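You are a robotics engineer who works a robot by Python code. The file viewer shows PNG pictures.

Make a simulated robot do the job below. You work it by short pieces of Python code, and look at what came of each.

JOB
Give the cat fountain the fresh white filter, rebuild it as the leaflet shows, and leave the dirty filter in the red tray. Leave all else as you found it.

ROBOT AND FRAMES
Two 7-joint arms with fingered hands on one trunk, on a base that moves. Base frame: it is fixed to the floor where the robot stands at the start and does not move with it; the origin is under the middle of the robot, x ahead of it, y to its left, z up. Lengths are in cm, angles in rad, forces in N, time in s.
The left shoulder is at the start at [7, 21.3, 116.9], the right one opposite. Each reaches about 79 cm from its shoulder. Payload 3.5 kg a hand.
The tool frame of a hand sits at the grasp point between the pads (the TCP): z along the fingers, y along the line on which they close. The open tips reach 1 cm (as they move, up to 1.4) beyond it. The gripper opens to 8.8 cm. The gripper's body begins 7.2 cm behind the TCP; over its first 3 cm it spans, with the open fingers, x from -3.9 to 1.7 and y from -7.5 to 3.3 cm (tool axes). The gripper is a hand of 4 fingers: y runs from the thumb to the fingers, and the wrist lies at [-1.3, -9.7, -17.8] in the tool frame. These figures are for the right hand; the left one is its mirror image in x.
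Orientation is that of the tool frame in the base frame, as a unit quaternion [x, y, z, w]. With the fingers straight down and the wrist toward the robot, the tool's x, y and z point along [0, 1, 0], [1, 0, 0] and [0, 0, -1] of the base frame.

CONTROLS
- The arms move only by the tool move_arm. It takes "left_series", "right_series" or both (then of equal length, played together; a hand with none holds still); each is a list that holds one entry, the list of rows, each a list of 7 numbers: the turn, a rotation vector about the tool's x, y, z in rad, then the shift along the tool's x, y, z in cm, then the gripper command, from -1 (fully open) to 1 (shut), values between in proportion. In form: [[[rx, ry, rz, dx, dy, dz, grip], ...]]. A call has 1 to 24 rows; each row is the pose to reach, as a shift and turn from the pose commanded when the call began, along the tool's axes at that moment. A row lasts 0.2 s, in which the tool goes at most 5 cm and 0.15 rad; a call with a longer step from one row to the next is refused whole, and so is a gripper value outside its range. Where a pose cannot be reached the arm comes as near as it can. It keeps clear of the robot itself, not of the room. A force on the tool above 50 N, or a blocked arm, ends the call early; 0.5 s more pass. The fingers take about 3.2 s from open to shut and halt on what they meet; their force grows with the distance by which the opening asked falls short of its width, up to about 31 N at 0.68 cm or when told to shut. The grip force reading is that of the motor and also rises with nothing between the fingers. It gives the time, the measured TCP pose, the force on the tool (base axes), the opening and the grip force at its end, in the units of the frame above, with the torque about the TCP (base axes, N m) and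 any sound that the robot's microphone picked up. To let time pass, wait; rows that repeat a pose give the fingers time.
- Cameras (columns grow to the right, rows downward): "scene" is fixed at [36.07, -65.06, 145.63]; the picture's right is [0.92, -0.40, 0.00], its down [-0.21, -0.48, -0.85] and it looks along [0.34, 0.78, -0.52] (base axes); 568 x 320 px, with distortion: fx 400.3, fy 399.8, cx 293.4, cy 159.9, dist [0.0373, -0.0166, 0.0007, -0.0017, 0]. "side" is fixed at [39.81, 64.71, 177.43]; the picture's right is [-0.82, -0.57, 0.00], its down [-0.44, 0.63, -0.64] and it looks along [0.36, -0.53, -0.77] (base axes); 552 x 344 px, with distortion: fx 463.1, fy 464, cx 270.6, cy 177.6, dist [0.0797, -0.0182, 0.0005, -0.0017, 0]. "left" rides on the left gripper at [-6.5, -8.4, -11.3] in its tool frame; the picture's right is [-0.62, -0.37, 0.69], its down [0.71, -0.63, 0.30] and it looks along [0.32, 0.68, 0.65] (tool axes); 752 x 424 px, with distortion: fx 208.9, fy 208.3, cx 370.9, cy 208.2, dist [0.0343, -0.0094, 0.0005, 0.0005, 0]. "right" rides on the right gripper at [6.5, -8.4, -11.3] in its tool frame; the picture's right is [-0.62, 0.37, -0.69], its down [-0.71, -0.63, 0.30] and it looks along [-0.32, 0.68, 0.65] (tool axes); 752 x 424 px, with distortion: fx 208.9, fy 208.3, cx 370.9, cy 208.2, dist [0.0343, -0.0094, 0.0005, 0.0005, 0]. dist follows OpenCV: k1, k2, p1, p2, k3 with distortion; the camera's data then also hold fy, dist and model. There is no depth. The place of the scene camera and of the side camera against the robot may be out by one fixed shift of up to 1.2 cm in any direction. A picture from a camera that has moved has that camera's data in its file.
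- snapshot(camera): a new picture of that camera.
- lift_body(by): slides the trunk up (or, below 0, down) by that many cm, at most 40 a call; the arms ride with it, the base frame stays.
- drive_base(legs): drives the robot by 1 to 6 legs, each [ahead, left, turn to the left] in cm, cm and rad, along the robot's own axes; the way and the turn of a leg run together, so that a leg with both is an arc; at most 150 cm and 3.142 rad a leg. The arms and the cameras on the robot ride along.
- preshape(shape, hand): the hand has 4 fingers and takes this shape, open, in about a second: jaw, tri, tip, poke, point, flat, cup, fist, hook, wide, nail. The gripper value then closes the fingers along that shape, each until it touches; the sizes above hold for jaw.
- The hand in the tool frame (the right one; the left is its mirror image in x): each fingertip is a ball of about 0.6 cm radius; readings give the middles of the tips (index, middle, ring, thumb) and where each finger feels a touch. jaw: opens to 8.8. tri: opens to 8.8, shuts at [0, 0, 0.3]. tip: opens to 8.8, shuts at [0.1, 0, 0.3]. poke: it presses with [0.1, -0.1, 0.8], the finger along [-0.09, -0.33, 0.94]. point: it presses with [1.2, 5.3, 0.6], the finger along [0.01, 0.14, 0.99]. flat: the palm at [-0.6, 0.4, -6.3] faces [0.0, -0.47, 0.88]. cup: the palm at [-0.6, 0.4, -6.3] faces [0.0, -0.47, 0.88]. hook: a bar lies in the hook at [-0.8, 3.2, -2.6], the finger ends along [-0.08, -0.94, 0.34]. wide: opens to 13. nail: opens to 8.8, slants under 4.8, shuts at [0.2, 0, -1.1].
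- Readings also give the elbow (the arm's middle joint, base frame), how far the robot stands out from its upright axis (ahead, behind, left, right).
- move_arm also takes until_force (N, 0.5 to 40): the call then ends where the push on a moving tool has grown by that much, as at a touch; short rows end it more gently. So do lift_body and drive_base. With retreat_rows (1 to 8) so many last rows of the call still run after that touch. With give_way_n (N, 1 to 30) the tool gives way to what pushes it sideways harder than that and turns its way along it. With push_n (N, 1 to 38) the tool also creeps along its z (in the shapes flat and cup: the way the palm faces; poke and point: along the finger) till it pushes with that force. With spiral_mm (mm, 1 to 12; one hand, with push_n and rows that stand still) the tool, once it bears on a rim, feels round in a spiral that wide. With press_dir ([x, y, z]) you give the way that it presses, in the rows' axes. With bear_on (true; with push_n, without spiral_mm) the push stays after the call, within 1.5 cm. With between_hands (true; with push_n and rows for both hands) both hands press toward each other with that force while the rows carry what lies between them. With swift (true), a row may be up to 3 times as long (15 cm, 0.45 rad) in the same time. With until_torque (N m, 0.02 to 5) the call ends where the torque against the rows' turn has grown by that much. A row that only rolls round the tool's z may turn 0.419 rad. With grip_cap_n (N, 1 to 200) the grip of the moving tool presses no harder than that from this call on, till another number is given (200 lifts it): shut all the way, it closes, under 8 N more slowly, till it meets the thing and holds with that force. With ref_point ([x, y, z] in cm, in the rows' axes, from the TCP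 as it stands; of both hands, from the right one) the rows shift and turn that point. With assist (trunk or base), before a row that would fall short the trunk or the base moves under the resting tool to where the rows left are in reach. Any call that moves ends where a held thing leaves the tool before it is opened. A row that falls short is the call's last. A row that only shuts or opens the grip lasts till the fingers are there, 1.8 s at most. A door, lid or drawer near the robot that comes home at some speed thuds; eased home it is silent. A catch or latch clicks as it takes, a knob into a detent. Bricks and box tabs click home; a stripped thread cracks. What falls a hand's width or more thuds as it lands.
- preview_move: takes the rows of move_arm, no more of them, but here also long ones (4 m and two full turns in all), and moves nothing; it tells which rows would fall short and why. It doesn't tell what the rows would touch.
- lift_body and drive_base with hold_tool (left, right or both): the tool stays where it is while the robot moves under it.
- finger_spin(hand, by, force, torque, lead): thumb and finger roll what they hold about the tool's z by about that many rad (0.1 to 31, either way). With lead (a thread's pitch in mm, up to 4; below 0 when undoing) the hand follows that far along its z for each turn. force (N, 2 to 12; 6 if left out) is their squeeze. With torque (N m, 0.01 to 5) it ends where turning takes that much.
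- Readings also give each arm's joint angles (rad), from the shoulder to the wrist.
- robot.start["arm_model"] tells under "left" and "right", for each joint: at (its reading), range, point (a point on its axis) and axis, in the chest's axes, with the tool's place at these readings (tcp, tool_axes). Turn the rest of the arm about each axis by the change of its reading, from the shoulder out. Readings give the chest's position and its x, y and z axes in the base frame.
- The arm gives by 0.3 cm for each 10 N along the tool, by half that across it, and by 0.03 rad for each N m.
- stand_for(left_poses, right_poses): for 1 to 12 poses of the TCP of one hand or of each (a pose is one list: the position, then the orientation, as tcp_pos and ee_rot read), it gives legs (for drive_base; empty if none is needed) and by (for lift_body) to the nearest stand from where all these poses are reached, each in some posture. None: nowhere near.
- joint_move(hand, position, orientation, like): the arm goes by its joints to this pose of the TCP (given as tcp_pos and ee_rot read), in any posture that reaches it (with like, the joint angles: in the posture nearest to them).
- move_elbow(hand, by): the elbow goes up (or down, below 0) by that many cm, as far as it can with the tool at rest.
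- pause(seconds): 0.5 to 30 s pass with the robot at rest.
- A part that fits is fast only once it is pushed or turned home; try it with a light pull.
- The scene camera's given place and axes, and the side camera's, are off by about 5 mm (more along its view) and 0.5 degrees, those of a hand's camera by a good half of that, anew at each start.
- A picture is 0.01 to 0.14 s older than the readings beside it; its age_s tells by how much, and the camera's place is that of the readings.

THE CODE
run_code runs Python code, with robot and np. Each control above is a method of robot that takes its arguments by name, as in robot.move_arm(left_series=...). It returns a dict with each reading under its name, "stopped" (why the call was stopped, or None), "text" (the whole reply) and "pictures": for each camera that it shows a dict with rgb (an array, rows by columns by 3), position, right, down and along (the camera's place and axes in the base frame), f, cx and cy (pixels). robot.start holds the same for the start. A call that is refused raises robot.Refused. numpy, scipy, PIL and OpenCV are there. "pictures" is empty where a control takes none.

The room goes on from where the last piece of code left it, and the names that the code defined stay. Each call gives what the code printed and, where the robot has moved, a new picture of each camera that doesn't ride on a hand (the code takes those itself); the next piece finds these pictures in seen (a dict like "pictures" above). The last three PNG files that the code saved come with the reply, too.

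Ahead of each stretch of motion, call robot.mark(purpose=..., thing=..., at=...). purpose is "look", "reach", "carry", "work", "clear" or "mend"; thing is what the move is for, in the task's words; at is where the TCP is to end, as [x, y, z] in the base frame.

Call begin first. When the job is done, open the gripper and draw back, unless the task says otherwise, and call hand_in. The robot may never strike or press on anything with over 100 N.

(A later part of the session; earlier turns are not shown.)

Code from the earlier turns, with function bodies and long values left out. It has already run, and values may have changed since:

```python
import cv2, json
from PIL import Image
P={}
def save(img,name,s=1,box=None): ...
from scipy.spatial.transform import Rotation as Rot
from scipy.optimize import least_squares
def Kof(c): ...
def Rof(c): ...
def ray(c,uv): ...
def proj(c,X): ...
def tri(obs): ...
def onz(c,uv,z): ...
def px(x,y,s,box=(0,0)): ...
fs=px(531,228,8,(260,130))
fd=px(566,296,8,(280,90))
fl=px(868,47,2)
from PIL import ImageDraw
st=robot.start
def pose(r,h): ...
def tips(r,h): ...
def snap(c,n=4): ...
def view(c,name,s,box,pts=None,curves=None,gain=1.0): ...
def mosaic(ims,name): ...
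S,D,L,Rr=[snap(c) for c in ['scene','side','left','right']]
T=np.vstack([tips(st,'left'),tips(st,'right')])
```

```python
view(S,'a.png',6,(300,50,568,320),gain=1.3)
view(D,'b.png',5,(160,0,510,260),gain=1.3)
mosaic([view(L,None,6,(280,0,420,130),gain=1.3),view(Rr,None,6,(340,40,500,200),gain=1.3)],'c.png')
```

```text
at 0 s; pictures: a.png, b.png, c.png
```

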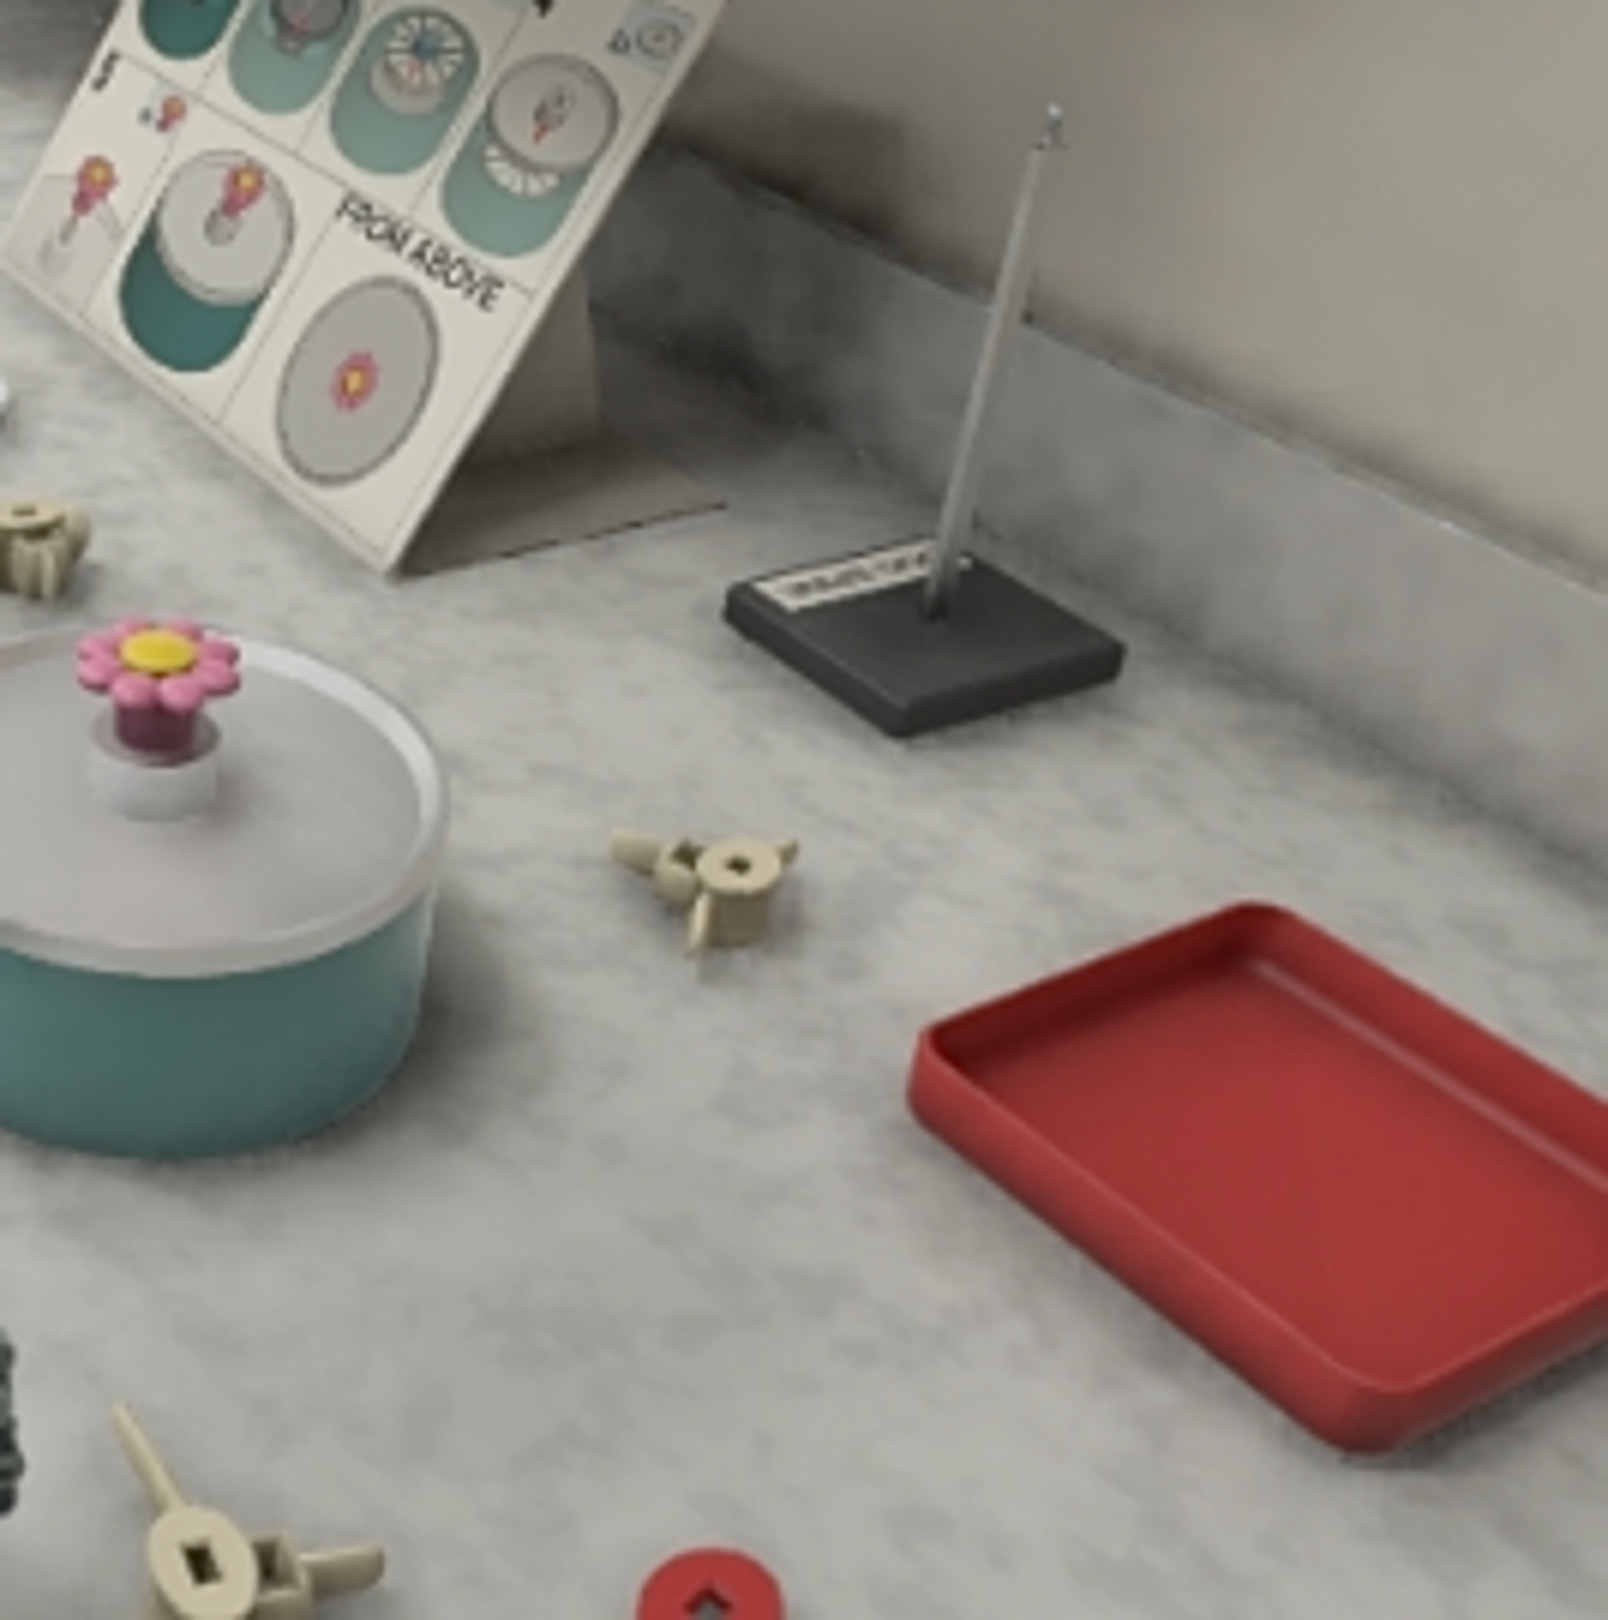

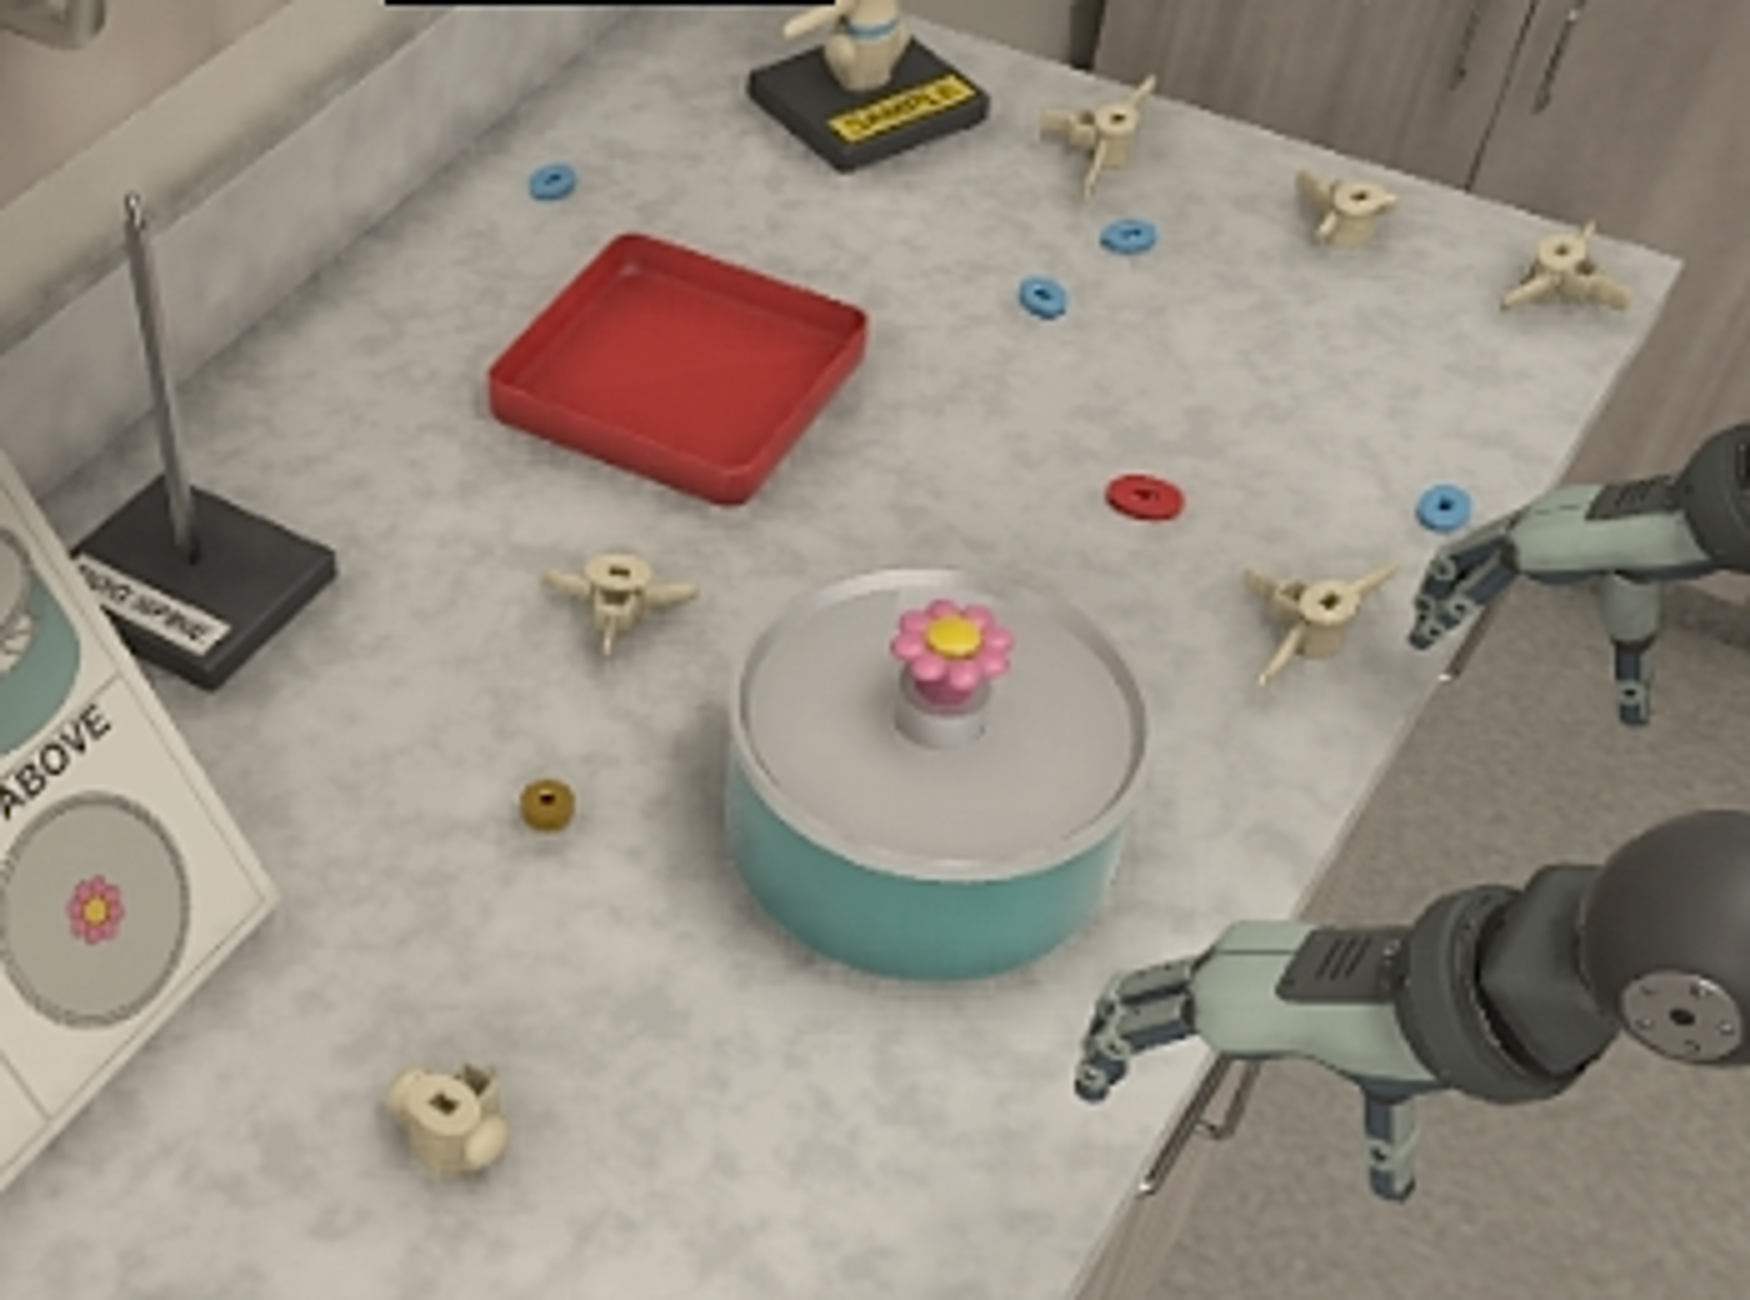

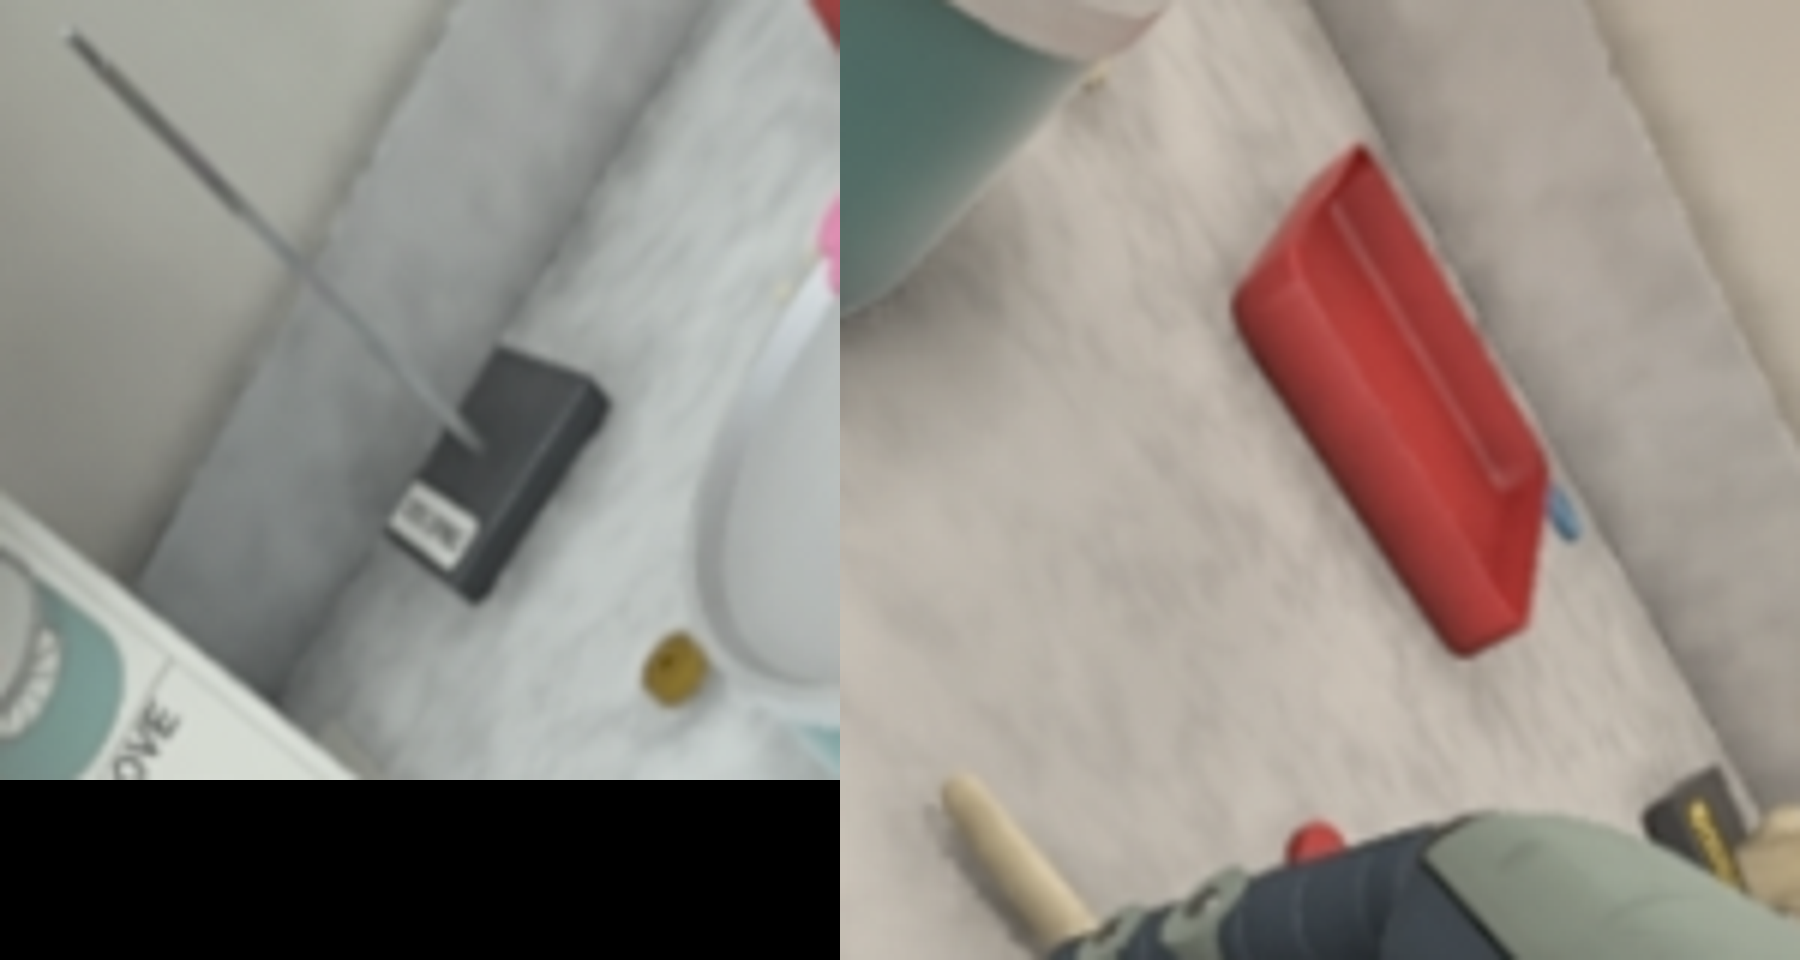

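```python
CAMS=['scene','side','left','right']
def corr(c,v):
    R=Rof(c); R2=Rot.from_rotvec(v[:3]).as_matrix()@R
    q=dict(c); q['position']=np.array(c['position'])+R.T@v[3:]; q['right'],q['down'],q['along']=R2; return q
for c,n in zip([S,D,L,Rr],CAMS): c['name']=n
sa=lambda x,y:(S,px(x,y,6,(300,50))); da=lambda x,y:(D,px(x,y,5,(160,0))); la=lambda x,y:(L,px(x,y,6,(280,0))); ra=lambda x,y:(Rr,px(x-840,y,6,(340,40)))
free={
'flower':[(S,fs),(D,fd),(L,px(322,143,6,(380,0)))],
'lf1':[sa(391,576),da(277,900),(L,px(707,284,2))],
'lf2':[(S,px(115,553,6,(280,0))),(D,px(383,1323,5,(0,60)))],
'lf3':[(S,px(872,255,6,(280,0))),(D,px(730,36,5,(0,60))),(L,px(504,121,2))],
'lf4':[(S,px(362,73,6,(280,0))),(L,px(382,382,2))],
'lfl':[sa(354,382),da(95,909),(L,px(635,302,2))],
'rodtop':[sa(1054,106),da(133,196),la(70,35)],
'rodbot':[sa(934,612),da(192,558),la(483,450)],
'v1':[sa(738,864),da(619,571)],
'v2':[sa(201,1562),da(1330,600)],
'v2tip':[sa(120,1408),da(1263,682),ra(955,782)],
'v3':[(S,px(757,565,14,(250,95))),da(443,1103),(L,px(231,75,5,(300,170)))],
'red':[sa(711,1606),da(1145,494)],
'nut':[da(547,798),la(667,661)],
'filter':[(S,px(441,218,14,(250,95))),(D,px(509,444,12,(145,250)))],
'corner':[da(1683,262),(Rr,px(1027,765,2))],
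'blue':[da(552,181),ra(1562,512)],
}
TL,TR=tips(st,'left'),tips(st,'right')
known=[(S,px(145,482,9,(150,70)),TL[3],1),(S,px(592,421,9,(150,70)),TL[0],.7),
(S,px(853-720,553,9,(210,250)),TR[3],1),(S,px(1517-720,443,9,(210,250)),TR[2],.7),
(D,px(120,338,9,(365,180)),TL[2],.7),(D,px(656,512,9,(365,180)),TL[3],1),
(D,px(937-810,340,9,(430,90)),TR[0],.7),(D,px(1318-810,474,9,(430,90)),TR[3],1),
(L,px(335,174,5,(300,170)),TL[0],.7),(L,px(290,231,5,(300,170)),TL[1],.7),(L,px(231,276,5,(300,170)),TL[2],.7),
(Rr,px(1152-750,162,5,(300,170)),TR[0],.7),(Rr,px(1196-750,219,5,(300,170)),TR[1],.7),(Rr,px(1255-750,267,5,(300,170)),TR[2],.7)]
def bundle(free,known,extra=None):
    names=list(free); X0=np.array([tri(free[n])[0] for n in names])
    def res(v):
        C=dict(zip(CAMS,v[:24].reshape(4,6))); sh=v[24:27]; X=v[27:].reshape(-1,3); r=[]
        cache={}
        def cc(c):
            if id(c) not in cache: cache[id(c)]=corr(c,C[c['name']])
            return cache[id(c)]
        for n,x in zip(names,X):
            for c,uv in free[n]: r+=list((proj(cc(c),x)[0]-uv)/0.5)
        for c,uv,x,s in known: r+=list((proj(cc(c),x)[0]-uv)/s)
        for n,c in [('scene',S),('side',D)]:
            r+=list(C[n][:3]/0.006); r+=list((C[n][3:]-Rof(c)@sh)/np.array([.35,.35,.6]))
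        r+=list(sh/0.5)
        for n in ['left','right']:
            r+=list(C[n][:3]/0.004); r+=list(C[n][3:]/np.array([.2,.2,.3]))
        if extra: r+=list(extra(dict(zip(names,X))))
        return np.array(r)
    o=least_squares(res,np.r_[np.zeros(27),X0.ravel()],loss='soft_l1',f_scale=1.5,x_scale='jac')
    v=o.x; cov=np.linalg.inv(o.jac.T@o.jac); sd=np.sqrt(np.diag(cov))[27:].reshape(-1,3)
    C=dict(zip(CAMS,v[:24].reshape(4,6))); X=dict(zip(names,v[27:].reshape(-1,3)))
    for n,s in zip(names,sd): print(n,X[n].round(2),s.round(2),[(proj(corr(c,C[c['name']]),X[n])[0]-uv).round(1).tolist() for c,uv in free[n]])
    print([(proj(corr(c,C[c['name']]),x)[0]-uv).round(1).tolist() for c,uv,x,s in known])
    for n in CAMS: print(n,C[n].round(4))
    return C,X
C,X=bundle(free,known)
```

```text
flower [ 67.86  -6.16 105.46] [0.11 0.11 0.11] [[0.0, 0.2], [0.1, 0.0], [-0.2, -0.0]]
lf1 [90.85 14.97 92.41] [0.23 0.16 0.2 ] [[-0.3, -0.0], [-0.2, -0.1], [0.2, -0.1]]
lf2 [89.6  56.53 92.77] [0.3  0.28 0.33] [[-0.4, 0.2], [-0.1, -0.2]]
lf3 [105.46  15.24 118.43] [0.26 0.18 0.18] [[-0.1, -0.2], [-0.2, 0.3], [0.2, -0.4]]
lf4 [104.18  56.39 118.37] [0.51 0.56 0.24] [[-0.0, -0.1], [0.1, -0.0]]
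lfl [93.56 23.25 98.1 ] [0.25 0.18 0.2 ] [[0.4, -0.5], [0.2, -0.0], [0.2, 0.5]]
rodtop [107.97   0.45 116.04] [0.26 0.17 0.18] [[-0.0, 0.4], [-0.1, 0.0], [-0.3, -0.1]]
rodbot [108.11   0.38  94.32] [0.29 0.17 0.22] [[-0.0, 0.3], [0.1, -0.1], [-0.4, 0.0]]
v1 [ 88.8  -11.24  94.64] [0.21 0.15 0.18] [[0.1, -0.1], [0.1, 0.1]]
v2 [ 57.46 -29.97  94.63] [0.11 0.13 0.16] [[0.2, -0.1], [0.2, 0.2]]
v2tip [ 58.23 -23.87  93.47] [0.11 0.1  0.12] [[-0.1, -0.2], [-0.2, -0.2], [-0.1, 0.2]]
v3 [75.94 21.55 95.59] [0.18 0.14 0.17] [[0.4, -0.3], [0.2, 0.0], [0.1, 0.3]]
red [ 69.64 -34.73  92.55] [0.16 0.13 0.18] [[0.0, -0.0], [0.0, 0.0]]
nut [83.44  3.11 93.47] [0.25 0.15 0.22] [[0.0, -0.1], [0.0, 0.1]]
filter [76.77 40.19 94.86] [0.2  0.2  0.24] [[0.1, -0.1], [0.1, 0.1]]
corner [ 53.38 -68.9   93.69] [0.54 1.07 0.6 ] [[-4.6, 0.2], [0.2, 0.3]]
blue [113.7  -41.01  92.63] [0.53 0.56 0.45] [[0.1, -0.4], [-0.4, -0.1]]
[[-0.1, 0.5], [-0.6, 0.4], [0.1, -0.7], [-0.1, 0.3], [-0.5, 0.7], [-0.0, 0.0], [1.4, -0.7], [1.4, -0.6], [-0.0, 0.3], [-0.3, -0.9], [0.5, 0.2], [0.1, 0.4], [0.2, -0.8], [-0.3, -0.7]]
scene [-0.002   0.0033  0.0032 -0.0456  0.1788  1.1313]
side [-0.0025  0.0037  0.001  -0.1842  0.574   0.1355]
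left [-0.0028  0.      0.0045  0.053  -0.1379 -0.0026]
right [ 0.0105  0.0012  0.0027 -0.2132 -0.2666 -0.802 ]
at 0 s; pictures: none, as the robot has not moved
```

```python
free.pop('corner')
C,X=bundle(free,known)
def cal(c): return corr(c,C[c['name']])
Sc,Dc,Lc,Rc=[cal(c) for c in (S,D,L,Rr)]
def circ(x,y,z,r,n=60):
    t=np.linspace(0,2*np.pi,n,endpoint=False); return np.c_[x+r*np.cos(t),y+r*np.sin(t),np.full(n,z)]
def fitcirc(obs,x0,fix=None):
    x0=np.array(x0,float); idx=[i for i in range(4) if i not in (fix or [])]
    def res(v):
        p=x0.copy();p[idx]=v; r=[]
        for c,uv in obs:
            o,d=ray(c,uv); q=o+d*(p[2]-o[2])/d[2]; u=q[:2]-p[:2]; n=np.linalg.norm(u); u/=n
            q2=np.r_[p[:2]+u*p[3],p[2]]; a,b=proj(c,[q2,q2+0.01*np.array([-u[1],u[0],0])]); t=(b-a)/np.linalg.norm(b-a); e=np.array(uv)-a
            r.append(t[0]*e[1]-t[1]*e[0])
        return r
    o=least_squares(res,x0[idx]); p=x0.copy();p[idx]=o.x; return p.round(2),np.round(o.fun,1)
s8=lambda *a:[(Sc,px(x,y,8,(260,130))) for x,y in a]; d8=lambda *a:[(Dc,px(x,y,8,(280,90))) for x,y in a]; l6=lambda *a:[(Lc,px(x,y,6,(380,0))) for x,y in a]; r2=lambda *a:[(Rc,px(x,y,2)) for x,y in a]
print('lid bottom',fitcirc(s8((200,555),(300,620),(540,664),(760,630),(860,573))+d8((260,565),(380,660),(560,690),(720,668),(820,600))+l6((260,730),(400,692),(600,578),(800,385),(920,200))+r2((660,35),(720,80),(755,98)),[67.8,-6.2,99,9]))
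print('bowl bottom',fitcirc(s8((200,780),(330,872),(530,905),(720,870),(840,780))+d8((260,735),(380,820),(540,850),(690,820),(780,750))+l6((400,868),(600,836),(800,705),(950,525))+r2((480,78),(580,160),(660,186)),[67.8,-6.2,92,9]))
print('hub top',fitcirc(s8((445,340),(470,370),(530,382),(590,367),(611,342))+d8((482,380),(510,415),(555,425),(600,413),(623,385))+l6((335,355),(400,322),(455,262),(480,200),(308,325)),[67.8,-6.2,102,2]))
print('hub bottom',fitcirc(s8((460,435),(525,453),(590,437))+d8((480,445),(510,470),(550,477),(595,465),(612,445))+l6((360,418),(390,423),(450,390),(500,330),(520,275)),[67.8,-6.2,100,2]))
print('petals',fitcirc(s8((421,245),(641,245))+d8((465,315),(664,298),(545,238),(585,384))+l6((235,292),(440,22)),[67.86,-6.16,104.9,2.5],[0,1,2]))
print('stem bottom',fitcirc(s8((475,338),(528,364),(582,340))+d8((505,378),(552,408),(598,385))+l6((345,322),(405,290),(445,225)),[67.86,-6.16,102.5,1.2],[0,1]))
s14=lambda *a:[(Sc,px(x,y,14,(250,95))) for x,y in a]; d12=lambda *a:[(Dc,px(x,y,12,(145,250))) for x,y in a]
print('filter top',fitcirc(s14((165,295),(250,378),(440,408),(640,368),(720,285),(620,200),(260,205))+d12((145,550),(242,768),(412,848),(618,828),(792,715),(892,450),(785,230),(620,165),(435,178),(268,275)),[76.8,40.2,93,6]))
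print('filter hub top',fitcirc(s14((362,222),(440,257),(522,220))+d12((397,460),(500,553),(622,435),(520,338)),[76.8,40.2,94.8,2]))
print('filter hole',fitcirc(s14((403,220),(480,218))+d12((455,450),(505,495),(563,437),(515,393)),[76.8,40.2,94.86,1],[2]))
print('filter bottom',fitcirc(s14((440,447),(300,435),(600,425)),[76.8,40.2,92,6.2],[0,1,3]))
for uv in [(490,375),(628,233),(868,315),(740,475)]: print('tray',onz(Dc,px(*uv,5,(160,0)),94.7))
for uv in [(920,1035),(1255,900),(1390,1392)]: print('tray',onz(Sc,px(*uv,6,(300,50)),94.7))
for uv in [(1683,262),(1300,905),(1070,1295)]: print('edge',onz(Dc,px(*uv,5,(160,0)),92))
for uv in [(1445,508),(1043,297),(1130,236),(547,805),(443,1130),(695,592),(606,652),(1250,575)]: print('obj',onz(Dc,px(*uv,5,(160,0)),92.8))
```

```text
flower [ 67.82  -6.19 105.48] [0.11 0.11 0.11] [[0.0, 0.1], [0.1, 0.1], [-0.1, -0.1]]
lf1 [90.77 14.93 92.41] [0.23 0.15 0.19] [[-0.3, -0.0], [-0.2, -0.1], [0.2, -0.1]]
lf2 [89.55 56.49 92.76] [0.3  0.27 0.33] [[-0.4, 0.2], [-0.1, -0.2]]
lf3 [105.46  15.24 118.39] [0.26 0.18 0.18] [[-0.1, -0.2], [-0.1, 0.2], [0.2, -0.2]]
lf4 [104.18  56.39 118.32] [0.5  0.55 0.24] [[-0.0, -0.0], [0.0, -0.0]]
lfl [93.51 23.22 98.08] [0.24 0.17 0.2 ] [[0.4, -0.5], [0.2, -0.0], [0.2, 0.5]]
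rodtop [107.93   0.44 116.01] [0.26 0.17 0.18] [[0.0, 0.3], [-0.0, 0.1], [-0.3, -0.1]]
rodbot [107.98   0.32  94.32] [0.29 0.17 0.21] [[-0.1, 0.3], [0.0, -0.1], [-0.4, -0.1]]
v1 [ 88.68 -11.32  94.68] [0.2  0.15 0.17] [[0.1, -0.1], [0.1, 0.2]]
v2 [ 57.34 -30.08  94.8 ] [0.11 0.12 0.15] [[0.1, -0.0], [0.1, 0.1]]
v2tip [ 58.12 -23.98  93.62] [0.1  0.08 0.11] [[-0.1, -0.2], [-0.3, -0.4], [-0.1, 0.2]]
v3 [75.9  21.53 95.58] [0.17 0.14 0.17] [[0.4, -0.3], [0.2, -0.0], [0.1, 0.3]]
red [ 69.47 -34.82  92.72] [0.15 0.13 0.17] [[-0.0, 0.0], [-0.0, -0.0]]
nut [83.34  3.08 93.5 ] [0.24 0.15 0.22] [[0.0, -0.0], [0.0, 0.0]]
filter [76.75 40.2  94.85] [0.2  0.2  0.24] [[0.2, -0.1], [0.1, 0.1]]
blue [113.27 -40.75  92.87] [0.42 0.34 0.3 ] [[-0.0, 0.0], [0.0, 0.0]]
[[-0.1, 0.5], [-0.5, 0.4], [0.3, -0.6], [0.0, 0.3], [-0.4, 0.6], [-0.1, -0.1], [0.5, -0.4], [0.4, -0.2], [-0.1, 0.3], [-0.3, -0.9], [0.5, 0.1], [-0.4, 0.1], [0.2, -0.6], [0.2, 0.0]]
scene [-0.0019  0.0038  0.0024 -0.0263  0.1757  1.1612]
side [-0.0035 -0.0019  0.0022 -0.7138  0.6824  0.0799]
left [-0.0024 -0.0012  0.0045  0.0362 -0.1469 -0.0524]
right [ 0.0002  0.0007  0.0006 -0.1491 -0.0707  0.0519]
lid bottom (array([ 67.87,  -6.08, 100.31,   9.91]), array([ 0.4,  1.3,  1. ,  0.9,  0.5, -0.3,  1. , -0.4, -0.3, -1.3, -0.4,
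       -0.1,  0.8,  0.5, -0.1,  0.4, -1.3, -1.1]))
bowl bottom (array([67.76, -6.13, 92.13,  9.  ]), array([ 0.3,  0.4, -0.3, -0. ,  0.8,  0.2,  0. , -0.4, -0.1,  0.4, -0.4,
        0.1, -0.6,  0.1,  0.6,  0.1, -0.9]))
hub top (array([ 67.85,  -6.2 , 102.38,   2.  ]), array([ 0. ,  0.2, -0.1, -0.2,  0.3, -0.1,  0. , -0.2, -0.4,  0.1,  0.3,
        0.1, -0.1,  0. , -0.1]))
hub bottom (array([ 67.8 ,  -6.18, 100.33,   2.02]), array([-0.1, -0.1,  0.1, -0.2, -0.1, -0.3, -0.1,  0. , -0. ,  0.4,  0.2,
       -0.3,  0.1]))
petals (array([ 67.86,  -6.16, 104.9 ,   2.79]), array([-0.8, -0.6, -0.4,  0.7,  0.7,  0.1, -0.8,  1.2]))
stem bottom (array([ 67.86,  -6.16, 102.48,   1.33]), array([-0.2,  0.1,  0.1, -0.1,  0. ,  0.2, -0.1,  0. ,  0.1]))
filter top (array([76.76, 40.17, 93.23,  6.02]), array([ 0.3,  0.2,  0.1, -0.2, -0.1, -0.1,  0. , -0.1, -0.2, -0. ,  0.1,
        0.1, -0.4,  0.1, -0.2,  0.2,  0.3]))
filter hub top (array([76.76, 40.18, 94.8 ,  1.8 ]), array([-0.1,  0.2, -0.4, -0.1,  0.2, -0.2,  0.4]))
filter hole (array([76.75, 40.2 , 94.86,  0.86]), array([ 0.1, -0.2, -0. ,  0. , -0.1,  0.2]))
filter bottom (array([76.8 , 40.2 , 92.33,  6.2 ]), array([-0.1,  0.2, -0.1]))
tray [103.76 -20.77  94.7 ]
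tray [104.84 -36.61  94.7 ]
tray [ 88.89 -37.81  94.7 ]
tray [ 87.55 -21.48  94.7 ]
tray [ 87.97 -21.13  94.7 ]
tray [103.6  -19.92  94.7 ]
tray [ 89.15 -37.42  94.7 ]
edge [ 52.33 -73.14  92.  ]
edge [ 50.86 -12.72  92.  ]
edge [50.33 12.51 92.  ]
obj [ 55.56 -42.74  92.8 ]
obj [ 82.26 -47.62  92.8 ]
obj [ 80.68 -56.12  92.8 ]
obj [83.43  2.94 92.8 ]
obj [76.31 21.19 92.8 ]
obj [ 85.62 -14.05  92.8 ]
obj [86.99 -7.58 92.8 ]
obj [ 62.02 -31.87  92.8 ]
at 0 s; pictures: none, as the robot has not moved
```

```python
R0=np.array([[0,1,0],[1,0,0],[0,0,-1.]]).T
def Ry(deg): return Rot.from_euler('z',deg,degrees=True).as_matrix()@R0
def ps(p,deg): return list(map(float,p))+Rot.from_matrix(Ry(deg)).as_quat().round(5).tolist()
F=np.array([67.83,-6.18])
r=robot.stand_for(left_poses=[ps([*F,102],-30),ps([*F,110],-30),ps([76.8,40.2,95],15),ps([62,19,95],0)],right_poses=[ps([*F,99],20),ps([*F,110],20),ps([96,-29,95],-5),ps([73,-24,95],0)])
print(r['text'])
r=robot.stand_for(right_poses=[ps([95.5,-29,95],-12)])
print(r['text'])
for z in [10,20,30]:
    print(z,[onz(Lc,px(*u,2),z).tolist() for u in [(1262,800),(1283,713),(1392,648),(1500,648)]],[onz(Rc,px(*u,2),z).tolist() for u in [(104,757),(65,655),(0,605),(65,845)]])
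# drawer handle
print(tri([(Lc,px(1100,390,2)),(Rc,px(222,180,2))]),tri([(Lc,px(1262,267,2)),(Rc,px(425,350,2))]))
view(D,'a.png',3,(0,0,552,344),gain=1.3)
view(S,'b.png',3,(0,0,568,320),gain=1.3)
```

```text
legs: [[22.5, 0.0, 0.0], [0.0, 0.0, 0.262]]
by: 0.0
legs: [[22.5, -7.5, 0.0], [0.0, 0.0, 0.524]]
by: 0.0
10 [[17.95, 19.5, 10.0], [24.69, 8.53, 10.0], [25.55, -7.57, 10.0], [20.67, -15.45, 10.0]] [[19.36, -18.1, 10.0], [25.36, -6.29, 10.0], [26.29, 2.42, 10.0], [11.68, -22.27, 10.0]]
20 [[19.75, 18.33, 20.0], [25.89, 8.35, 20.0], [26.67, -6.3, 20.0], [22.23, -13.47, 20.0]] [[21.31, -18.3, 20.0], [26.7, -7.68, 20.0], [27.55, 0.16, 20.0], [14.4, -22.05, 20.0]]
30 [[21.56, 17.16, 30.0], [27.08, 8.17, 30.0], [27.79, -5.03, 30.0], [23.79, -11.49, 30.0]] [[23.26, -18.5, 30.0], [28.05, -9.06, 30.0], [28.8, -2.1, 30.0], [17.12, -21.84, 30.0]]
(array([51.88, -1.75, 80.2 ]), [[0.9, 0.8], [1.8, -0.6]]) (array([ 51.71, -13.47,  80.53]), [[-0.7, -0.5], [-0.9, 0.5]])
at 0 s; pictures: scene, side, a.png, b.png
```

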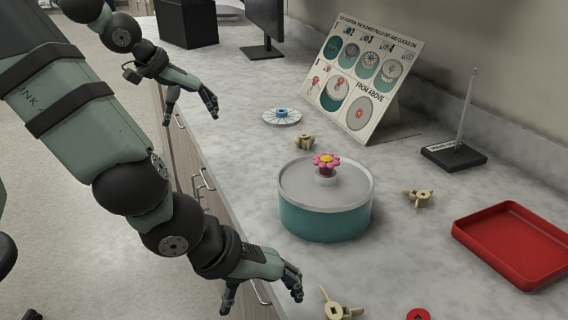

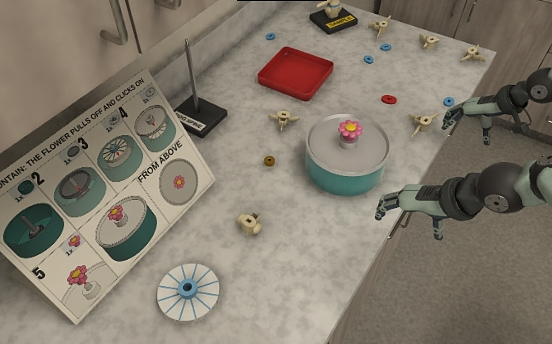

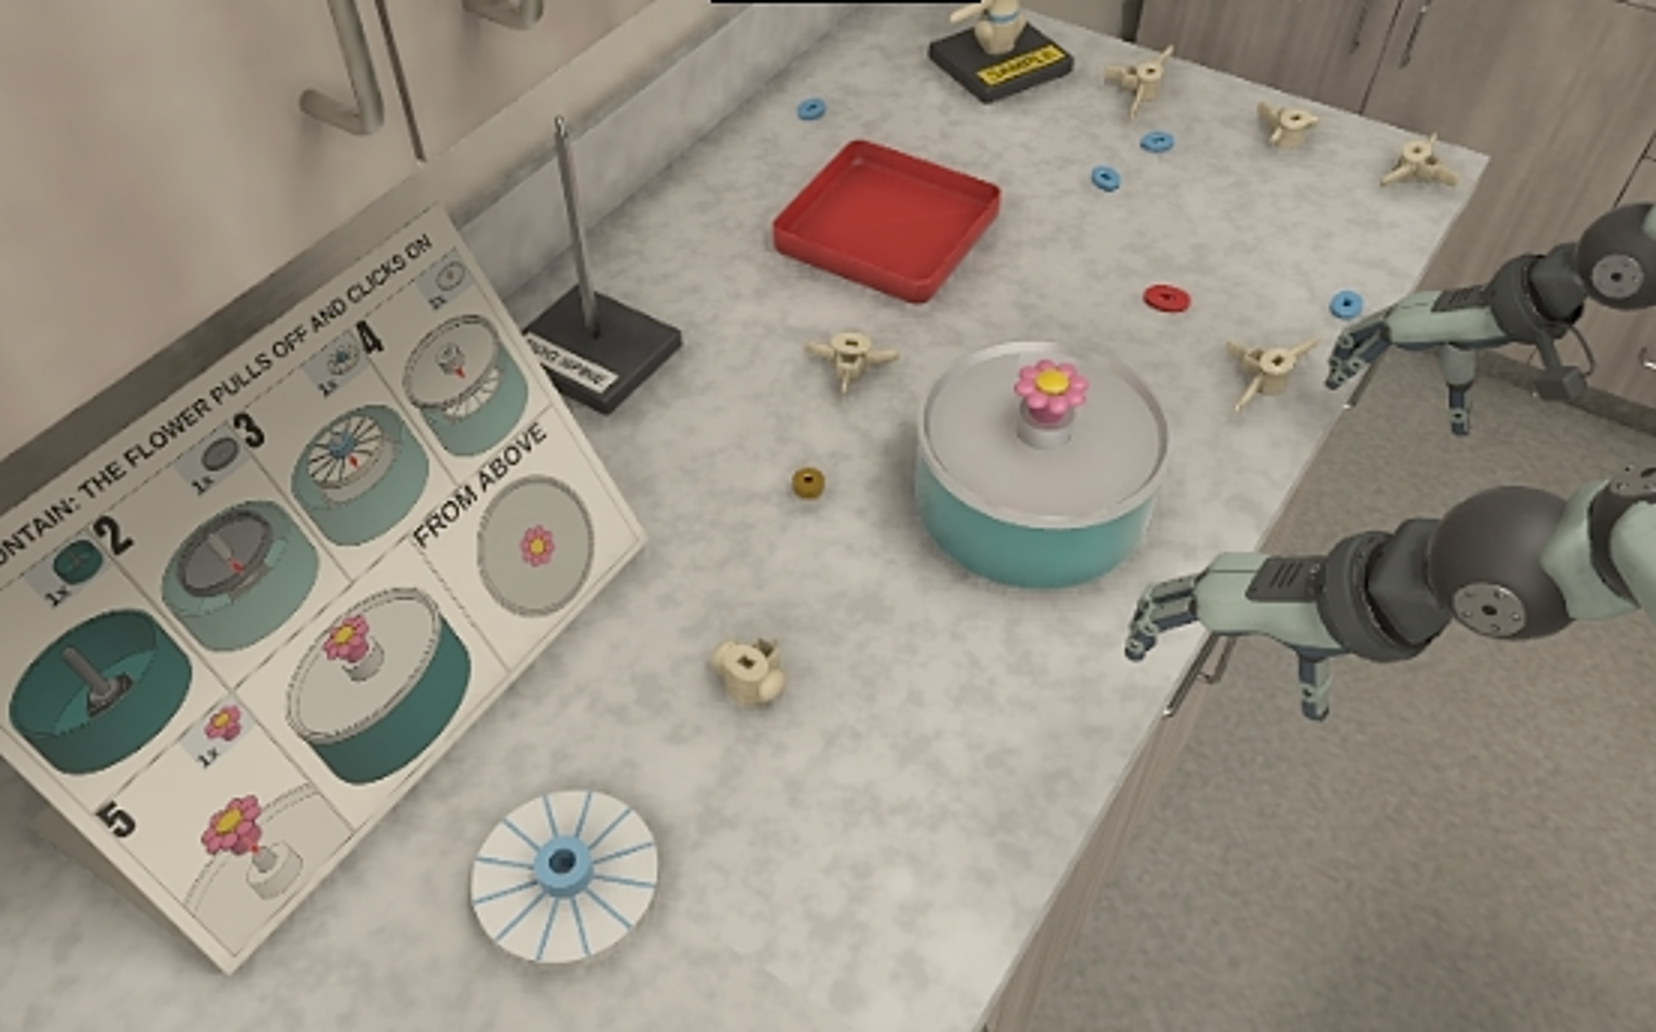

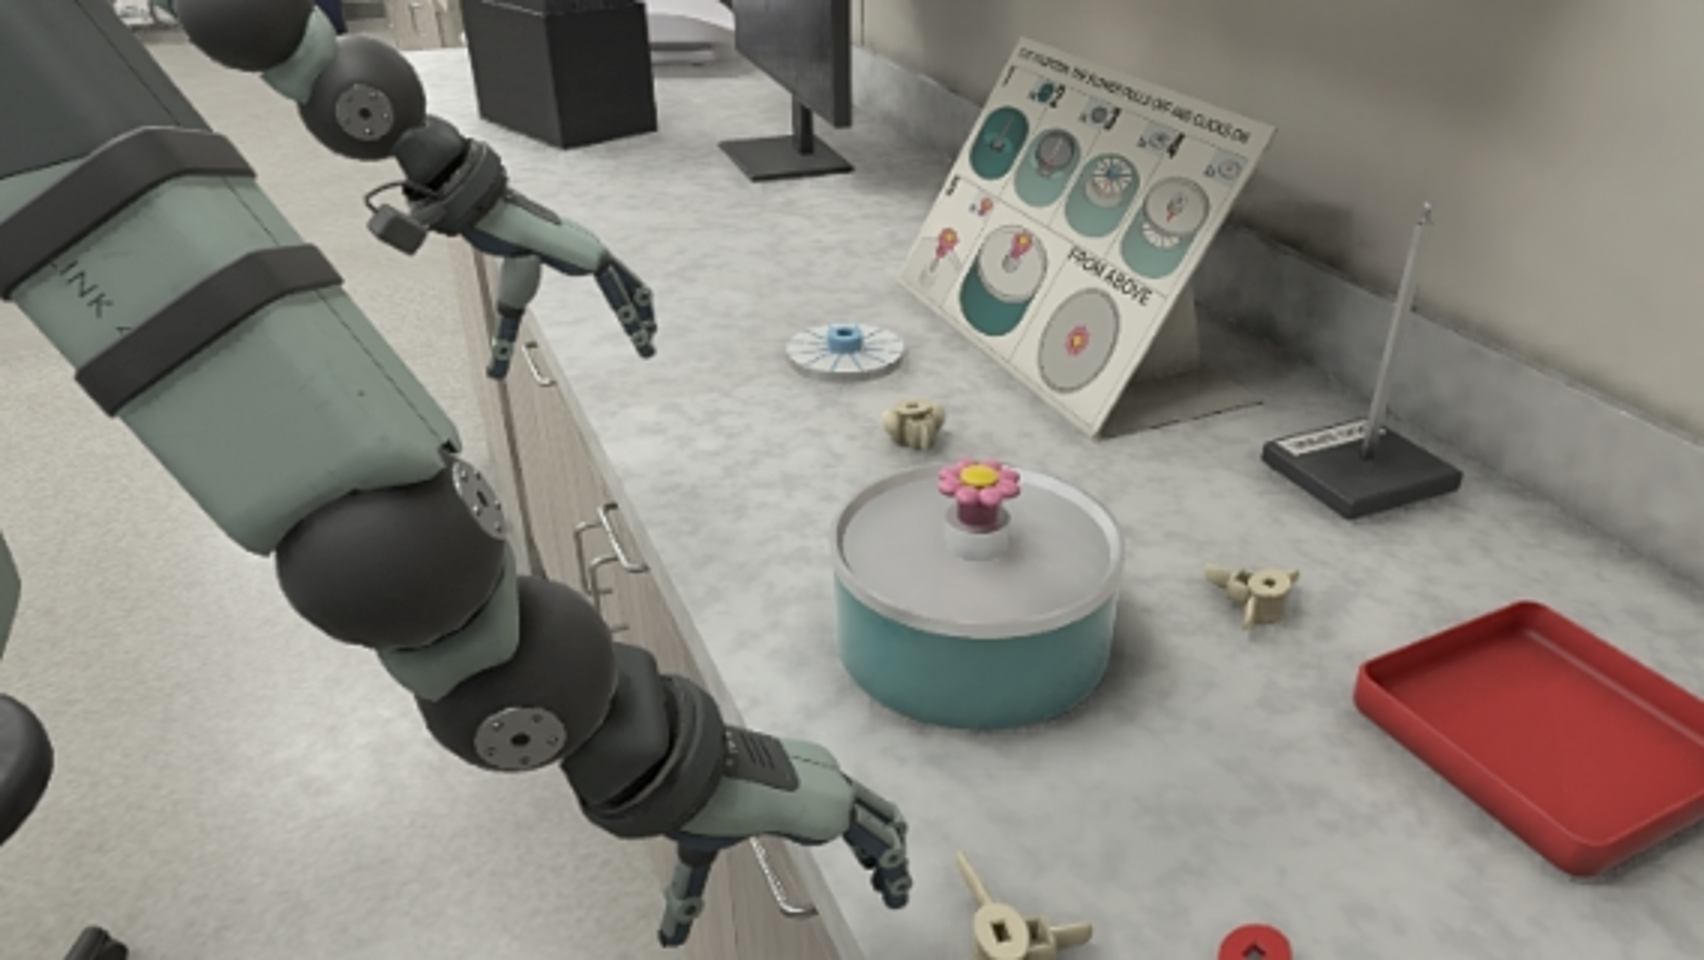

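```python
from scipy.spatial.transform import Slerp
last=dict(robot.start); G={'left':-1.,'right':-1.}
def gw(w): return float(np.clip(1-2*w/8.8,-1,1))
def upd(r):
    last.update({k:v for k,v in r.items() if k!='pictures'}); return r
def show(r,h):
    print('stopped:',r['stopped'])
    for l in r['text'].split('\n'):
        o='left' if h=='right' else 'right'
        if l.startswith(o+'_') or l.startswith(('chest ax','stands','trunk')): continue
        print('  ',l)
def curve(pts,rad=3.):
    pts=[np.array(p,float) for p in pts]; out=[pts[0]]
    for i in range(1,len(pts)-1):
        a,b,c=pts[i-1:i+2]; la_,lc=np.linalg.norm(a-b),np.linalg.norm(c-b)
        rr=rad[i-1] if np.ndim(rad) else rad
        p0=b+(a-b)/la_*min(rr,la_*(1 if i==1 else .5)); p2=b+(c-b)/lc*min(rr,lc*(1 if i==len(pts)-2 else .5))
        out+=[(1-t)**2*p0+2*t*(1-t)*b+t*t*p2 for t in np.linspace(0,1,12)]
    out.append(pts[-1]); return np.array(out)
def plan(h,wps,R1=None,g=None,v=3.,n=None,rad=3.,rspan=(0,1),gspan=(0,1)):
    p0,Ra=pose(last,h); cu=curve([p0]+list(wps),rad)
    s=np.r_[0,np.cumsum(np.linalg.norm(np.diff(cu,axis=0),axis=1)+1e-9)]
    rv=np.zeros(3) if R1 is None else Rot.from_matrix(Ra.T@R1).as_rotvec()
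    if n is None: n=int(min(24,max(2,np.ceil(1.35*s[-1]/v),np.ceil(1.35*np.linalg.norm(rv)/(rspan[1]-rspan[0])/0.12))))
    g0=G[h]; g1=g0 if g is None else g; rows=[]
    for i in range(1,n+1):
        t=i/n; u=0.3*t+0.7*(3*t*t-2*t**3)
        p=np.array([np.interp(u*s[-1],s,cu[:,k]) for k in range(3)])
        ur=np.clip((u-rspan[0])/(rspan[1]-rspan[0]),0,1); ug=np.clip((t-gspan[0])/(gspan[1]-gspan[0]),0,1)
        rows.append([*map(float,rv*ur),*map(float,Ra.T@(p-p0)),float(g0+(g1-g0)*ug)])
    return rows
def run(h,rows,quiet=False,**kw):
    r=upd(robot.move_arm(**{h+'_series':[rows]},**kw)); G[h]=rows[-1][6]
    if quiet: print(r['stopped'],r[h+'_tcp_pos'],r[h+'_force'],r[h+'_gripper_width'],r[h+'_grasp_force'],[l for l in r['text'].split('\n') if 'sound' in l or 'heard' in l])
    else: show(r,h)
    return r
robot.mark(purpose='reach',thing='flower',at=[67.8,-6.2,105.5])
upd(robot.preshape(shape='tri',hand='right'))
r=run('right',plan('right',[[43,-25,112]],Ry(0),g=gw(7.2),v=4))
r=upd(robot.drive_base(legs=[[19.2,-4.5,0.26]])); print(r['text'])
```

```text
stopped: None
   clock: 3.0
   right_tcp_pos: [43.36, -25.31, 110.34]
   right_ee_rot: [0.707, 0.707, 0.0, -0.001]
   right_force: [-0.6, -0.1, 0.2]
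   right_ft_torque: [0.01, -0.02, 0.02]
   right_gripper_width: 7.3
   right_grasp_force: 0.0
   right_shape: tri
   right_fingertips: [[0.68, 4.27, 0.27], [-0.69, 4.18, 0.31], [-2.06, -0.51, -4.57], [-0.03, -4.31, 0.35]]
   right_joint angles: [2.967, -0.342, -0.569, 2.295, -0.635, -0.155, -0.086]
   right_elbow: [14.37, -12.8, 144.61]
   right hand out of reach, approached as far as the arm can: row 5 (row 5: the arm would meet the robot's body; short by 1.7 cm and 0.0 rad)
   right joints allow a turn about the tool's z of: [0.0, -2.094]
   robot x, y, heading: [-0.09, 0.14, -0.0]
   chest position: [0.29, -0.02, 116.89]
clock: 5.2
left_tcp_pos: [60.99, 22.82, 109.31]
left_ee_rot: [0.608, 0.794, -0.001, -0.002]
left_force: [-0.6, 0.5, -1.0]
left_ft_torque: [-0.01, -0.01, 0.01]
left_gripper_width: 8.77
left_grasp_force: 0.0
left_shape: jaw
left_fingertips: [[-0.52, 4.88, 0.2], [0.89, 5.03, 0.29], [2.34, 5.05, 0.08], [-0.03, -5.0, 0.15]]
left_joint angles: [2.676, 0.461, 0.867, 2.166, 0.951, -0.087, 0.016]
left_elbow: [31.6, 34.9, 140.43]
right_tcp_pos: [68.18, -15.09, 110.27]
right_ee_rot: [0.608, 0.794, -0.002, -0.002]
right_force: [0.8, 0.6, 0.0]
right_ft_torque: [0.01, -0.01, 0.0]
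right_gripper_width: 7.3
right_grasp_force: 0.1
right_shape: tri
right_fingertips: [[0.68, 4.27, 0.27], [-0.69, 4.18, 0.31], [-2.06, -0.51, -4.57], [-0.03, -4.31, 0.35]]
right_joint angles: [2.967, -0.342, -0.569, 2.293, -0.635, -0.155, -0.086]
right_elbow: [36.62, -10.65, 144.32]
trunk travel left (down, up): [-73.2, 10.8]
robot x, y, heading: [19.5, -1.94, 0.258]
stands out: [52.9, 26.5, 39.6, 30.4]
chest position: [20.06, -1.73, 116.83]
chest axes: [[0.9657, 0.2596, -0.0037], [-0.2596, 0.9657, 0.0], [0.0036, 0.0009, 1.0]]
at 5 s; pictures: scene, side
```

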